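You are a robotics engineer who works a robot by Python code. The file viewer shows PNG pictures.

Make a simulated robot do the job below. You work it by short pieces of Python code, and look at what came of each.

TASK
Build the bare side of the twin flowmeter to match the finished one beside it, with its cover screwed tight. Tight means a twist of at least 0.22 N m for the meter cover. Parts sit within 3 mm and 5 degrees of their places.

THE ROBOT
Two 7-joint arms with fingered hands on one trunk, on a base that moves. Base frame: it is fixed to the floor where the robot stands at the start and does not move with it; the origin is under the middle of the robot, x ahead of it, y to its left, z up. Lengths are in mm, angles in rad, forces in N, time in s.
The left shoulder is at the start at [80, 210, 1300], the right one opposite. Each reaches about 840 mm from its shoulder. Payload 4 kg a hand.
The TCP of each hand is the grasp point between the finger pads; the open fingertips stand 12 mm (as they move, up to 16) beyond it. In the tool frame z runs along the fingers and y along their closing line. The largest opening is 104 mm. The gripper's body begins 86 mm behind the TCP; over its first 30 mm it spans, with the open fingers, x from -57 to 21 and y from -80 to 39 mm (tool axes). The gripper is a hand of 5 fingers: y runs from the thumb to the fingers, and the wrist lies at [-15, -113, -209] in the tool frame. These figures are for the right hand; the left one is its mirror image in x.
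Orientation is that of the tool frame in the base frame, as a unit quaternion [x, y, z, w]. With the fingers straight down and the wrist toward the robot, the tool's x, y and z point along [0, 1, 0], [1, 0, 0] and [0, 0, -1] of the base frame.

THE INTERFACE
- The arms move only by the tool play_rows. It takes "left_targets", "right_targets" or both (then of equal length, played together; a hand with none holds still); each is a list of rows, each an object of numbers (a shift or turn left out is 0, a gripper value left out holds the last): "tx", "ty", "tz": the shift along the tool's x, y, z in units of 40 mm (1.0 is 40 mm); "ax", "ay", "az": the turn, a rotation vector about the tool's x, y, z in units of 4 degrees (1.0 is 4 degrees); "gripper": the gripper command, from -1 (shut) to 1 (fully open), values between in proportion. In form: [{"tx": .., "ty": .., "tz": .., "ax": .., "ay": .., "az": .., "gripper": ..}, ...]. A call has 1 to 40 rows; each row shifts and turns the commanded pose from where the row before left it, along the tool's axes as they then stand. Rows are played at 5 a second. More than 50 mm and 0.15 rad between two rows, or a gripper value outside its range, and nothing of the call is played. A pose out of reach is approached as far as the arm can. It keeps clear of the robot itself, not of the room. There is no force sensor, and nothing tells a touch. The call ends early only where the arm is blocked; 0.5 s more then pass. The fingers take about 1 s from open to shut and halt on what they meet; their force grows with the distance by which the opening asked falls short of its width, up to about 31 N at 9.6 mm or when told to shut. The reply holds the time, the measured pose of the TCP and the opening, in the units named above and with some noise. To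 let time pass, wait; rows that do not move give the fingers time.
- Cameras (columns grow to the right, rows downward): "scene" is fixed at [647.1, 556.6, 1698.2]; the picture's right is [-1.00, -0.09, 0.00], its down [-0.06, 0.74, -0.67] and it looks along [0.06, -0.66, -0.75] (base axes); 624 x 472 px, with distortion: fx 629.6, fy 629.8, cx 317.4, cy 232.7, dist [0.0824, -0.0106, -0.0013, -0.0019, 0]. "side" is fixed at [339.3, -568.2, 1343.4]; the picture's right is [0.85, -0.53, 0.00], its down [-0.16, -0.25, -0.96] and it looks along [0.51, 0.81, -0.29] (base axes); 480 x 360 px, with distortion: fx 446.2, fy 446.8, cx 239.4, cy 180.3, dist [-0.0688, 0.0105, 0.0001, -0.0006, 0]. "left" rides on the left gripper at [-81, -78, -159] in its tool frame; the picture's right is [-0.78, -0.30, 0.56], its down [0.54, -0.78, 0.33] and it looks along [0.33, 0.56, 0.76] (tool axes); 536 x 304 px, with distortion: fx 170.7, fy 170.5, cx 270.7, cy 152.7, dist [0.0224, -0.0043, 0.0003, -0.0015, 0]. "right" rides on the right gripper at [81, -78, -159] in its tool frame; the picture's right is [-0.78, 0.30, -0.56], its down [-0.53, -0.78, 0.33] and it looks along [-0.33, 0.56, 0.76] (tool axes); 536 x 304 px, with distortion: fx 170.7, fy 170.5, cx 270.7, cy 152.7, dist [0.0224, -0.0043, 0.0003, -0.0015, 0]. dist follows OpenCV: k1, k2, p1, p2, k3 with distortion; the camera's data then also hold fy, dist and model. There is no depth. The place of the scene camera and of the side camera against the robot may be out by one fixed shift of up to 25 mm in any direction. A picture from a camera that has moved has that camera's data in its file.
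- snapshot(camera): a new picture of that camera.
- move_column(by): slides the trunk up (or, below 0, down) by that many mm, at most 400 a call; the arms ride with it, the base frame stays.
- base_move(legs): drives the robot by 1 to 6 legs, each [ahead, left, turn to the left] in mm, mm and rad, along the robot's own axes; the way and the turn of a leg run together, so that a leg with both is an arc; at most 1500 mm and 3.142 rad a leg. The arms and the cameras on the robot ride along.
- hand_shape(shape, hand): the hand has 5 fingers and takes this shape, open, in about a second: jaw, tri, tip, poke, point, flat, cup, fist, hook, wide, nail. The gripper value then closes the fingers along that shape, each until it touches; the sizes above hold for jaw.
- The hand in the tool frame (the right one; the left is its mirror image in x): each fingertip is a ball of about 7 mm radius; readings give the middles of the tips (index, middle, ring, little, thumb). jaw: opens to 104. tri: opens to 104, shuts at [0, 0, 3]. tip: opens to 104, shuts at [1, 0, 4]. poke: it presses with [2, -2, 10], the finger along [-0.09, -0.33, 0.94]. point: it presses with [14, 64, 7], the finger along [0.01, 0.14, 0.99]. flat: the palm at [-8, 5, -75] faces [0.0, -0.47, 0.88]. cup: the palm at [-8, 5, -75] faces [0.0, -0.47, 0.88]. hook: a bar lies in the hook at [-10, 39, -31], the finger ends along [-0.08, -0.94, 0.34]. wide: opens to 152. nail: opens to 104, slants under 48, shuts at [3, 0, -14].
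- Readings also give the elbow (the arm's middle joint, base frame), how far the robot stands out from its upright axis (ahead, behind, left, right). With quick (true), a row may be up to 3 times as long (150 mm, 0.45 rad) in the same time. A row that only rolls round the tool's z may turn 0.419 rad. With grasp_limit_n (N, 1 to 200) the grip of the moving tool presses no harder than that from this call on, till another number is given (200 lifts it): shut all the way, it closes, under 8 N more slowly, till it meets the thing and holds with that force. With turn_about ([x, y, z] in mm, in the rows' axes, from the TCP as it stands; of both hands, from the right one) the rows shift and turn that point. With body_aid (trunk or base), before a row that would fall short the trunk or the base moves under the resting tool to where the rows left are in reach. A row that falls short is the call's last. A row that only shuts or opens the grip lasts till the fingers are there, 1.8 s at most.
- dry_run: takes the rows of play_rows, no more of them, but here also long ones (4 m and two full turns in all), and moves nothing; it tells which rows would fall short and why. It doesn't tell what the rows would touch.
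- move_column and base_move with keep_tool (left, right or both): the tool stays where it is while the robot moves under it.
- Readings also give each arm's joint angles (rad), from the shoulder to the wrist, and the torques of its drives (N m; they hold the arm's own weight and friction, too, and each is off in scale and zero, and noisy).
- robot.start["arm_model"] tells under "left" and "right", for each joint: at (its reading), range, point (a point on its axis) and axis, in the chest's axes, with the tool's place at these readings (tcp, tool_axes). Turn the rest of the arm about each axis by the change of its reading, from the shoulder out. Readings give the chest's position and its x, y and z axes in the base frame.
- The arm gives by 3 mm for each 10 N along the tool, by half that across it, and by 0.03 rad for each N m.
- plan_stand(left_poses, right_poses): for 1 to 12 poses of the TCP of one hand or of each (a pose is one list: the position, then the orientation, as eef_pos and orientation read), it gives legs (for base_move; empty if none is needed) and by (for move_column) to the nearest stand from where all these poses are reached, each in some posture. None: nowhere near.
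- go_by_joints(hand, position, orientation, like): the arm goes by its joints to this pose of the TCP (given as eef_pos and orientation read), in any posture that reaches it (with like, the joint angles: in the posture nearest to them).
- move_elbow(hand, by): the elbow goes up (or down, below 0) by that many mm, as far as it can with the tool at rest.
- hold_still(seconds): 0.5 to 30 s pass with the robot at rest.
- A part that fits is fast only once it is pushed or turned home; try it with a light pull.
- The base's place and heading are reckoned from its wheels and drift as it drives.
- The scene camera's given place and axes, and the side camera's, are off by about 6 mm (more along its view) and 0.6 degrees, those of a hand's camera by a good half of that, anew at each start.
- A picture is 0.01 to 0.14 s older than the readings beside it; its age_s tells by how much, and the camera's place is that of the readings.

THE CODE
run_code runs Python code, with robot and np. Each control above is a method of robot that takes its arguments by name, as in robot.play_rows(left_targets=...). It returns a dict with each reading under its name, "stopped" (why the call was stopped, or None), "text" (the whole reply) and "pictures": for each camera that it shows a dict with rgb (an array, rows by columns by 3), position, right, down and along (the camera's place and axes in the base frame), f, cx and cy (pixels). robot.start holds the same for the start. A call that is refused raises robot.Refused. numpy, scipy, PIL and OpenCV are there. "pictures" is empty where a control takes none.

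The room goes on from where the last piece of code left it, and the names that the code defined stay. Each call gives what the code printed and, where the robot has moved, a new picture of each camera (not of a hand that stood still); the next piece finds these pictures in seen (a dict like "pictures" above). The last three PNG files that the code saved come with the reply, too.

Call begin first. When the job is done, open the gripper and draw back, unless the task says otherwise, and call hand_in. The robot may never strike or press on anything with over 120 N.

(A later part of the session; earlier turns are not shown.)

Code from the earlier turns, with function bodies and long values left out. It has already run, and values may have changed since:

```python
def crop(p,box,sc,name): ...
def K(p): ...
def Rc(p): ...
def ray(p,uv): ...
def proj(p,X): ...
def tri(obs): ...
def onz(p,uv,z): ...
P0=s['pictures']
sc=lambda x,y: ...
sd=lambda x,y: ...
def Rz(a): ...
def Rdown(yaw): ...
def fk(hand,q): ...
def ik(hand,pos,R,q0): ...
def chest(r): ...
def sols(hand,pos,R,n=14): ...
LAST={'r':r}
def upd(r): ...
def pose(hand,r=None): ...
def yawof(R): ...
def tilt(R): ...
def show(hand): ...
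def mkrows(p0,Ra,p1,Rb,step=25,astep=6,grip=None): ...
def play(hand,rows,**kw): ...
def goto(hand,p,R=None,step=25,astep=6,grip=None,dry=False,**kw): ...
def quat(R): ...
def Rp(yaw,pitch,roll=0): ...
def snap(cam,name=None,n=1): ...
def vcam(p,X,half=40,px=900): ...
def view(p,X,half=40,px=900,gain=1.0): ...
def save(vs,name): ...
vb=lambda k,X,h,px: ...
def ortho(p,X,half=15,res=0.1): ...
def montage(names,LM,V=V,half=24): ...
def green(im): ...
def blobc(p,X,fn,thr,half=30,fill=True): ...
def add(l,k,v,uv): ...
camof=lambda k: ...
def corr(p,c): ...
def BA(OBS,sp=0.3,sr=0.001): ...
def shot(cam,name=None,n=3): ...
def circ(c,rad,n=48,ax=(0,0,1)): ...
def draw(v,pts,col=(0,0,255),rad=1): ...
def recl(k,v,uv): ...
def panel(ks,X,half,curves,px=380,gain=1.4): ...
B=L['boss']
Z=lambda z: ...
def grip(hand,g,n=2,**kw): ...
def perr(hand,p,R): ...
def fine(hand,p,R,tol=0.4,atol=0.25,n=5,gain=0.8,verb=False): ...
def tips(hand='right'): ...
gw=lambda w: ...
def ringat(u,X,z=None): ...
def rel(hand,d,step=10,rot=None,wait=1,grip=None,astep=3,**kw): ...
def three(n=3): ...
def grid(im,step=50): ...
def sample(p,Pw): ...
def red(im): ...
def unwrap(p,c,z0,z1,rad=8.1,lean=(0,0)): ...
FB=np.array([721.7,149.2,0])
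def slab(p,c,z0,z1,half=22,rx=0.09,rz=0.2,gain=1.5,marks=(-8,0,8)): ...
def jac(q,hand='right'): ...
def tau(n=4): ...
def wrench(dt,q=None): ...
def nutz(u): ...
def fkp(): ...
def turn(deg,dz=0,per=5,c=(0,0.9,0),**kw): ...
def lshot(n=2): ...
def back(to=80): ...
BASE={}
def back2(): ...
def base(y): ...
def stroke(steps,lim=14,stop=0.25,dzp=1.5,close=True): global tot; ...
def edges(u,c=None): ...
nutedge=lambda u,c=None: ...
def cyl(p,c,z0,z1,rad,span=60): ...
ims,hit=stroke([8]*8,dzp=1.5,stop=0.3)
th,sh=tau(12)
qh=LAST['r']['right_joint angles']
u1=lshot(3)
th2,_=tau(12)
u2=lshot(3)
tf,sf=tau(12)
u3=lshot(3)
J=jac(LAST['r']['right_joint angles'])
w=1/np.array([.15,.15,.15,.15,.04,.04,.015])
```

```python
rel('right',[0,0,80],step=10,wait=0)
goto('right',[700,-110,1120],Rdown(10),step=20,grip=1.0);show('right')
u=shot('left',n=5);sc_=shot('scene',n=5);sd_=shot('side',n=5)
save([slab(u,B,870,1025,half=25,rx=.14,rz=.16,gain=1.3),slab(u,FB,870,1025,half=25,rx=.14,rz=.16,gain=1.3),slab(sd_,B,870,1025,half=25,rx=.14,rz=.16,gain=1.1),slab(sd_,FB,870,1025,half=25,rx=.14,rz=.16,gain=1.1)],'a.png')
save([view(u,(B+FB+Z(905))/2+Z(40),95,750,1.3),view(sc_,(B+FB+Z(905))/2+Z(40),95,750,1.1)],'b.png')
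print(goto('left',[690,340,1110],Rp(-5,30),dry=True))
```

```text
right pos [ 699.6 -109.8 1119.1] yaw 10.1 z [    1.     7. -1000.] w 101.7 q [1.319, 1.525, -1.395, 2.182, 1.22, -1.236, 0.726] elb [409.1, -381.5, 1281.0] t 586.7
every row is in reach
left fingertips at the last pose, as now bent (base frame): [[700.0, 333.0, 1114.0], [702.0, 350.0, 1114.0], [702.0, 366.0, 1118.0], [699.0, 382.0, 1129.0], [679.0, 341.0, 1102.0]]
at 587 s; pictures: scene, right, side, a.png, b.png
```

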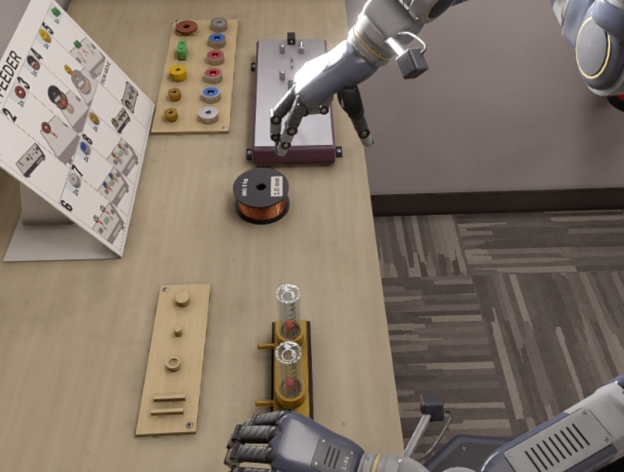

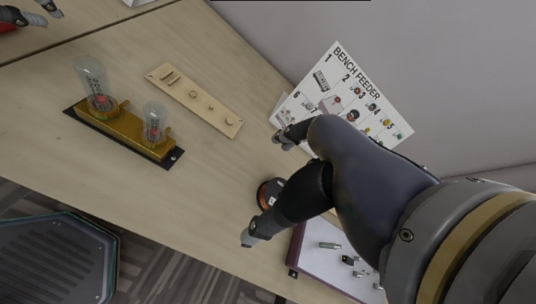

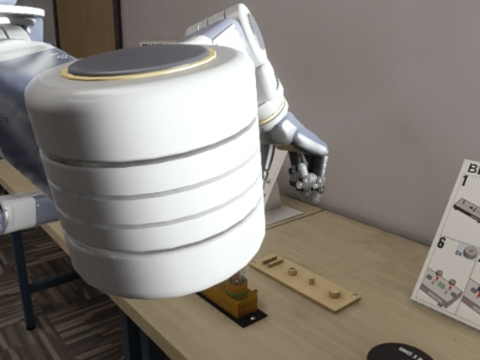

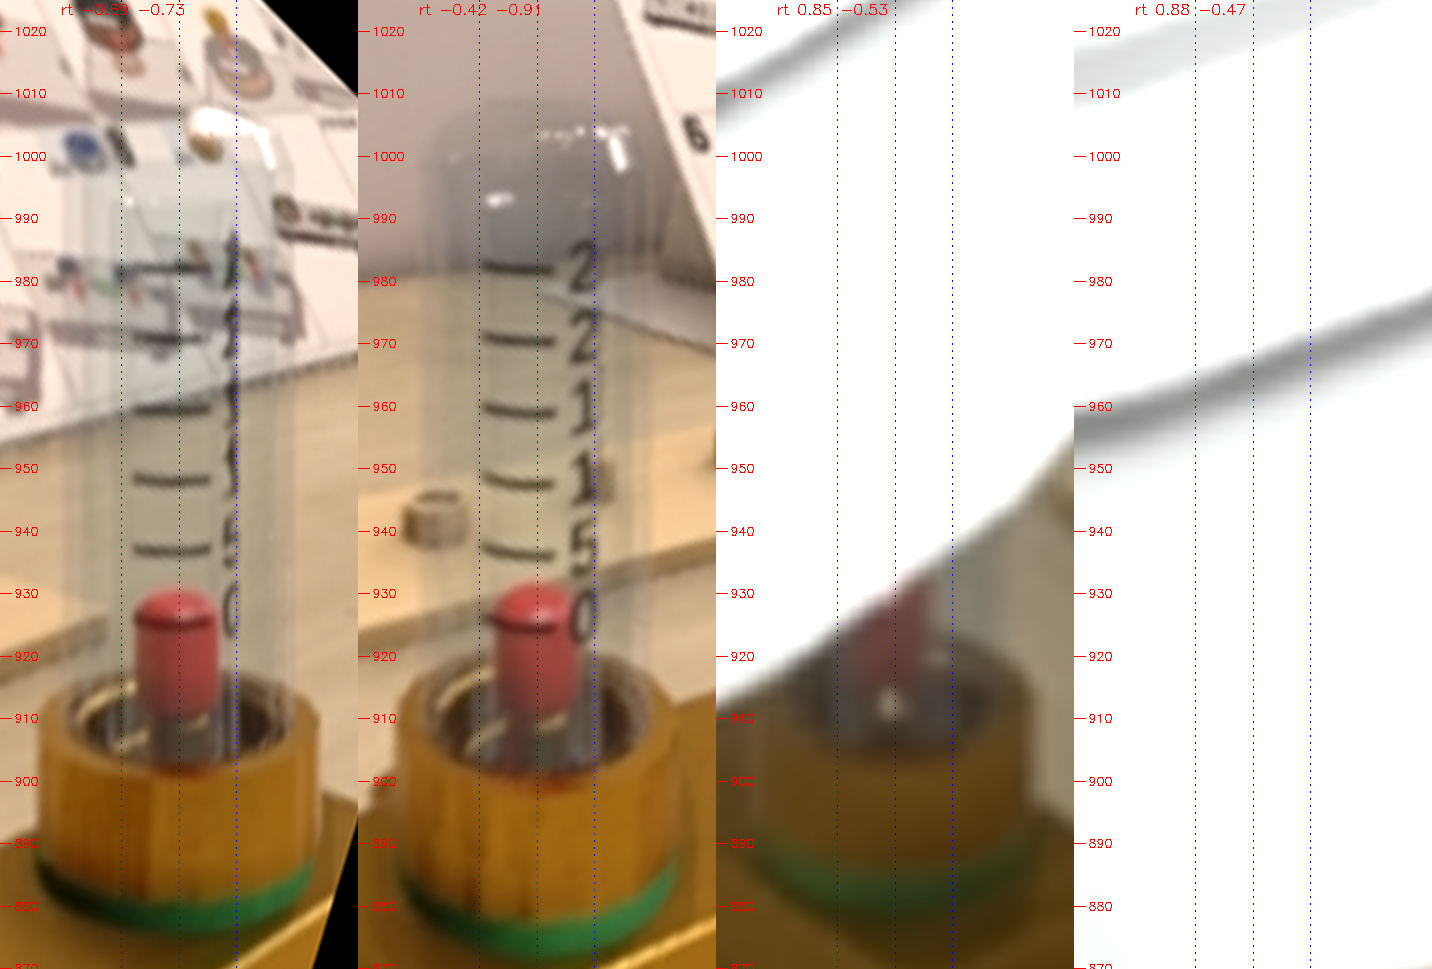

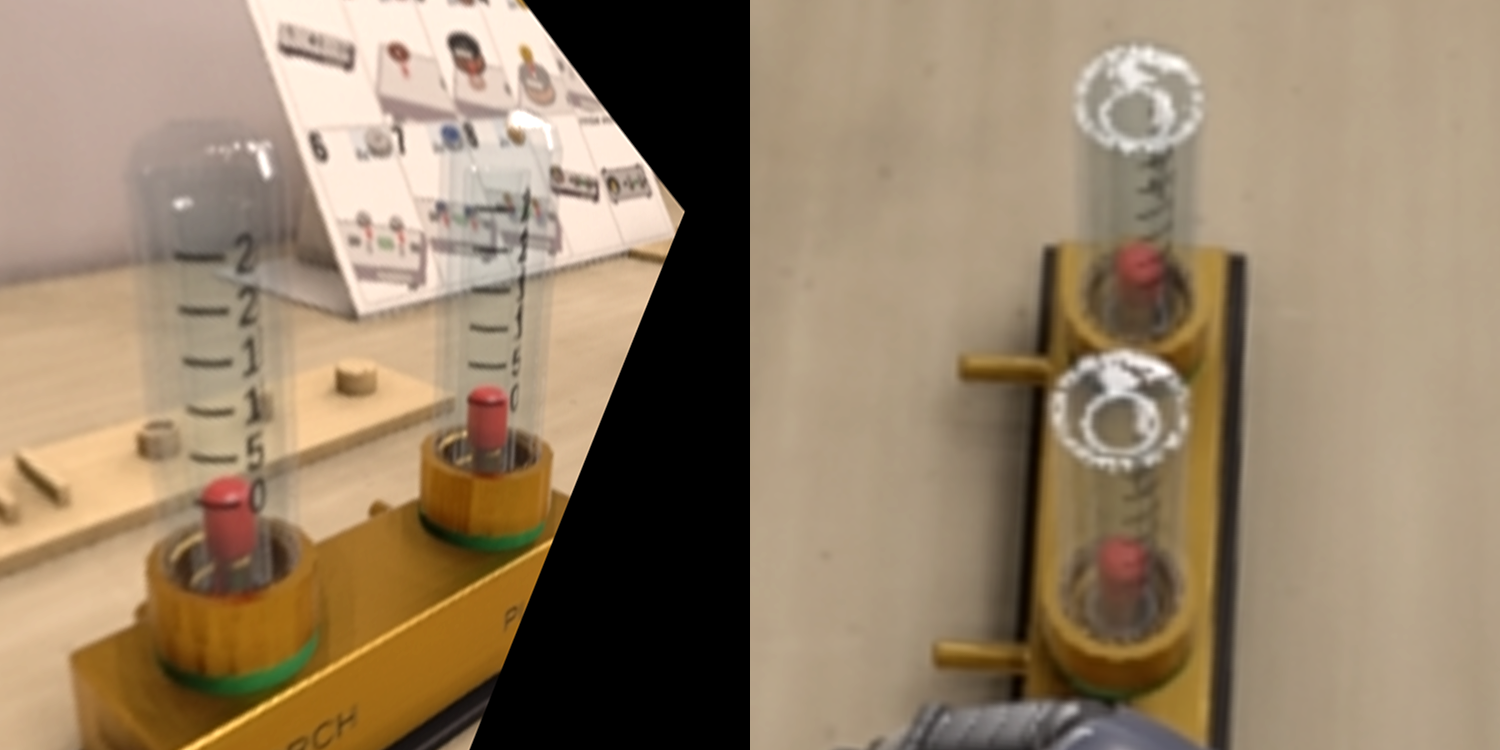

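```python
goto('left',[690,340,1110],Rp(-5,30),step=20)
print(goto('left',[650,480,1130],Rp(0,10),dry=True))
goto('left',[650,480,1130],Rp(0,10),step=25,grip=1.0);show('left')
r=upd(robot.hold_still(seconds=2))
a=shot('scene',n=3)
save([P0['scene']['rgb'],a['rgb']],'a.png')
```

```text
every row is in reach
left fingertips at the last pose, as now bent (base frame): [[661.0, 473.0, 1128.0], [661.0, 490.0, 1128.0], [661.0, 506.0, 1132.0], [661.0, 521.0, 1144.0], [636.0, 479.0, 1125.0]]
left pos [ 649.   477.8 1130.2] yaw 0.5 z [ 173.    8. -985.] w 98.0 q [1.559, 0.688, -0.808, 2.283, 0.96, -1.742, 0.019] elb [343.0, 512.6, 1058.9] t 591.8
at 596 s; pictures: scene, left, side, a.png
```

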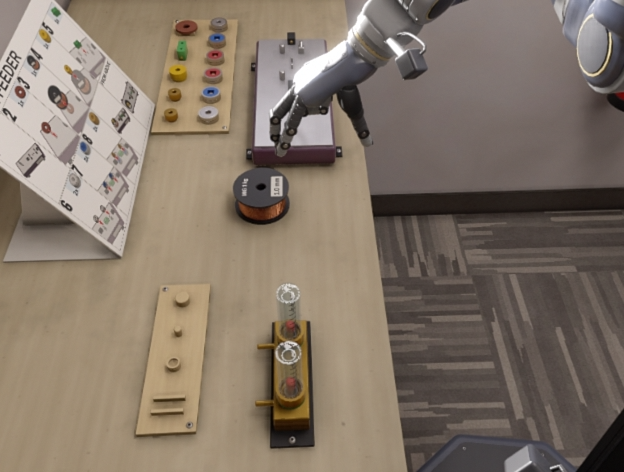

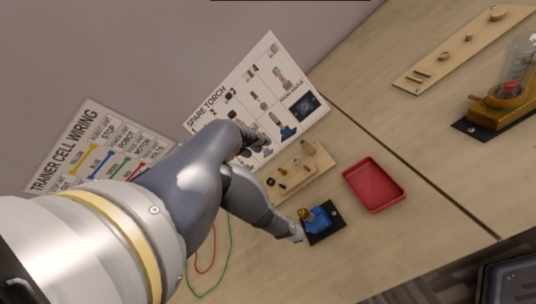

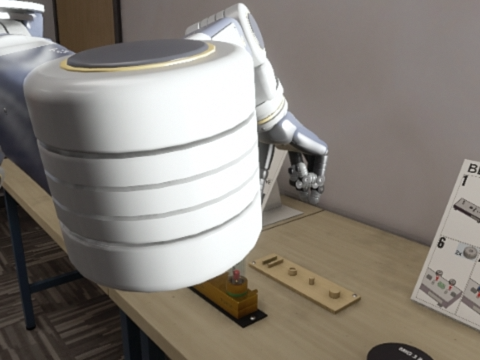

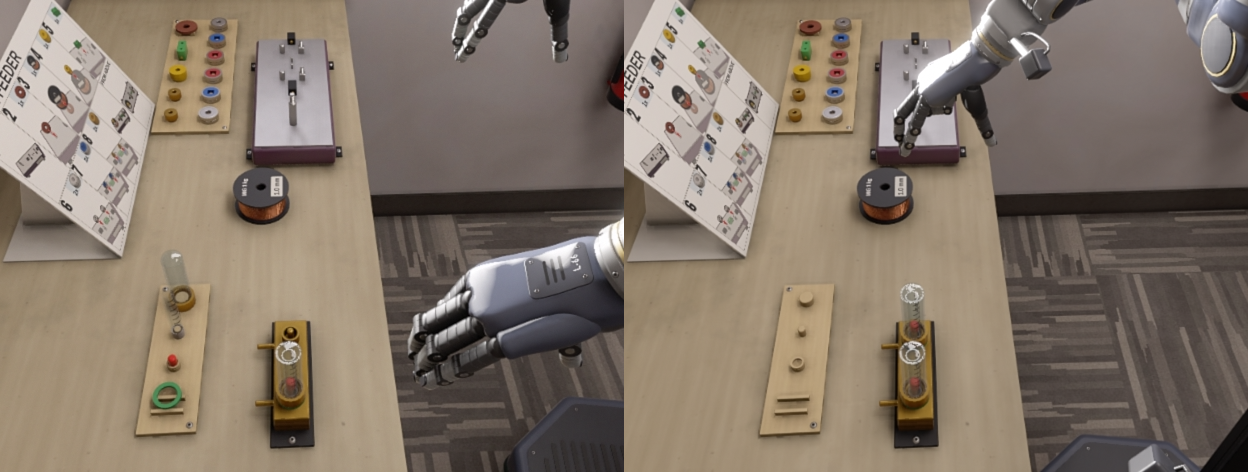

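Request:
hand_in()

```text
Handed in.
```

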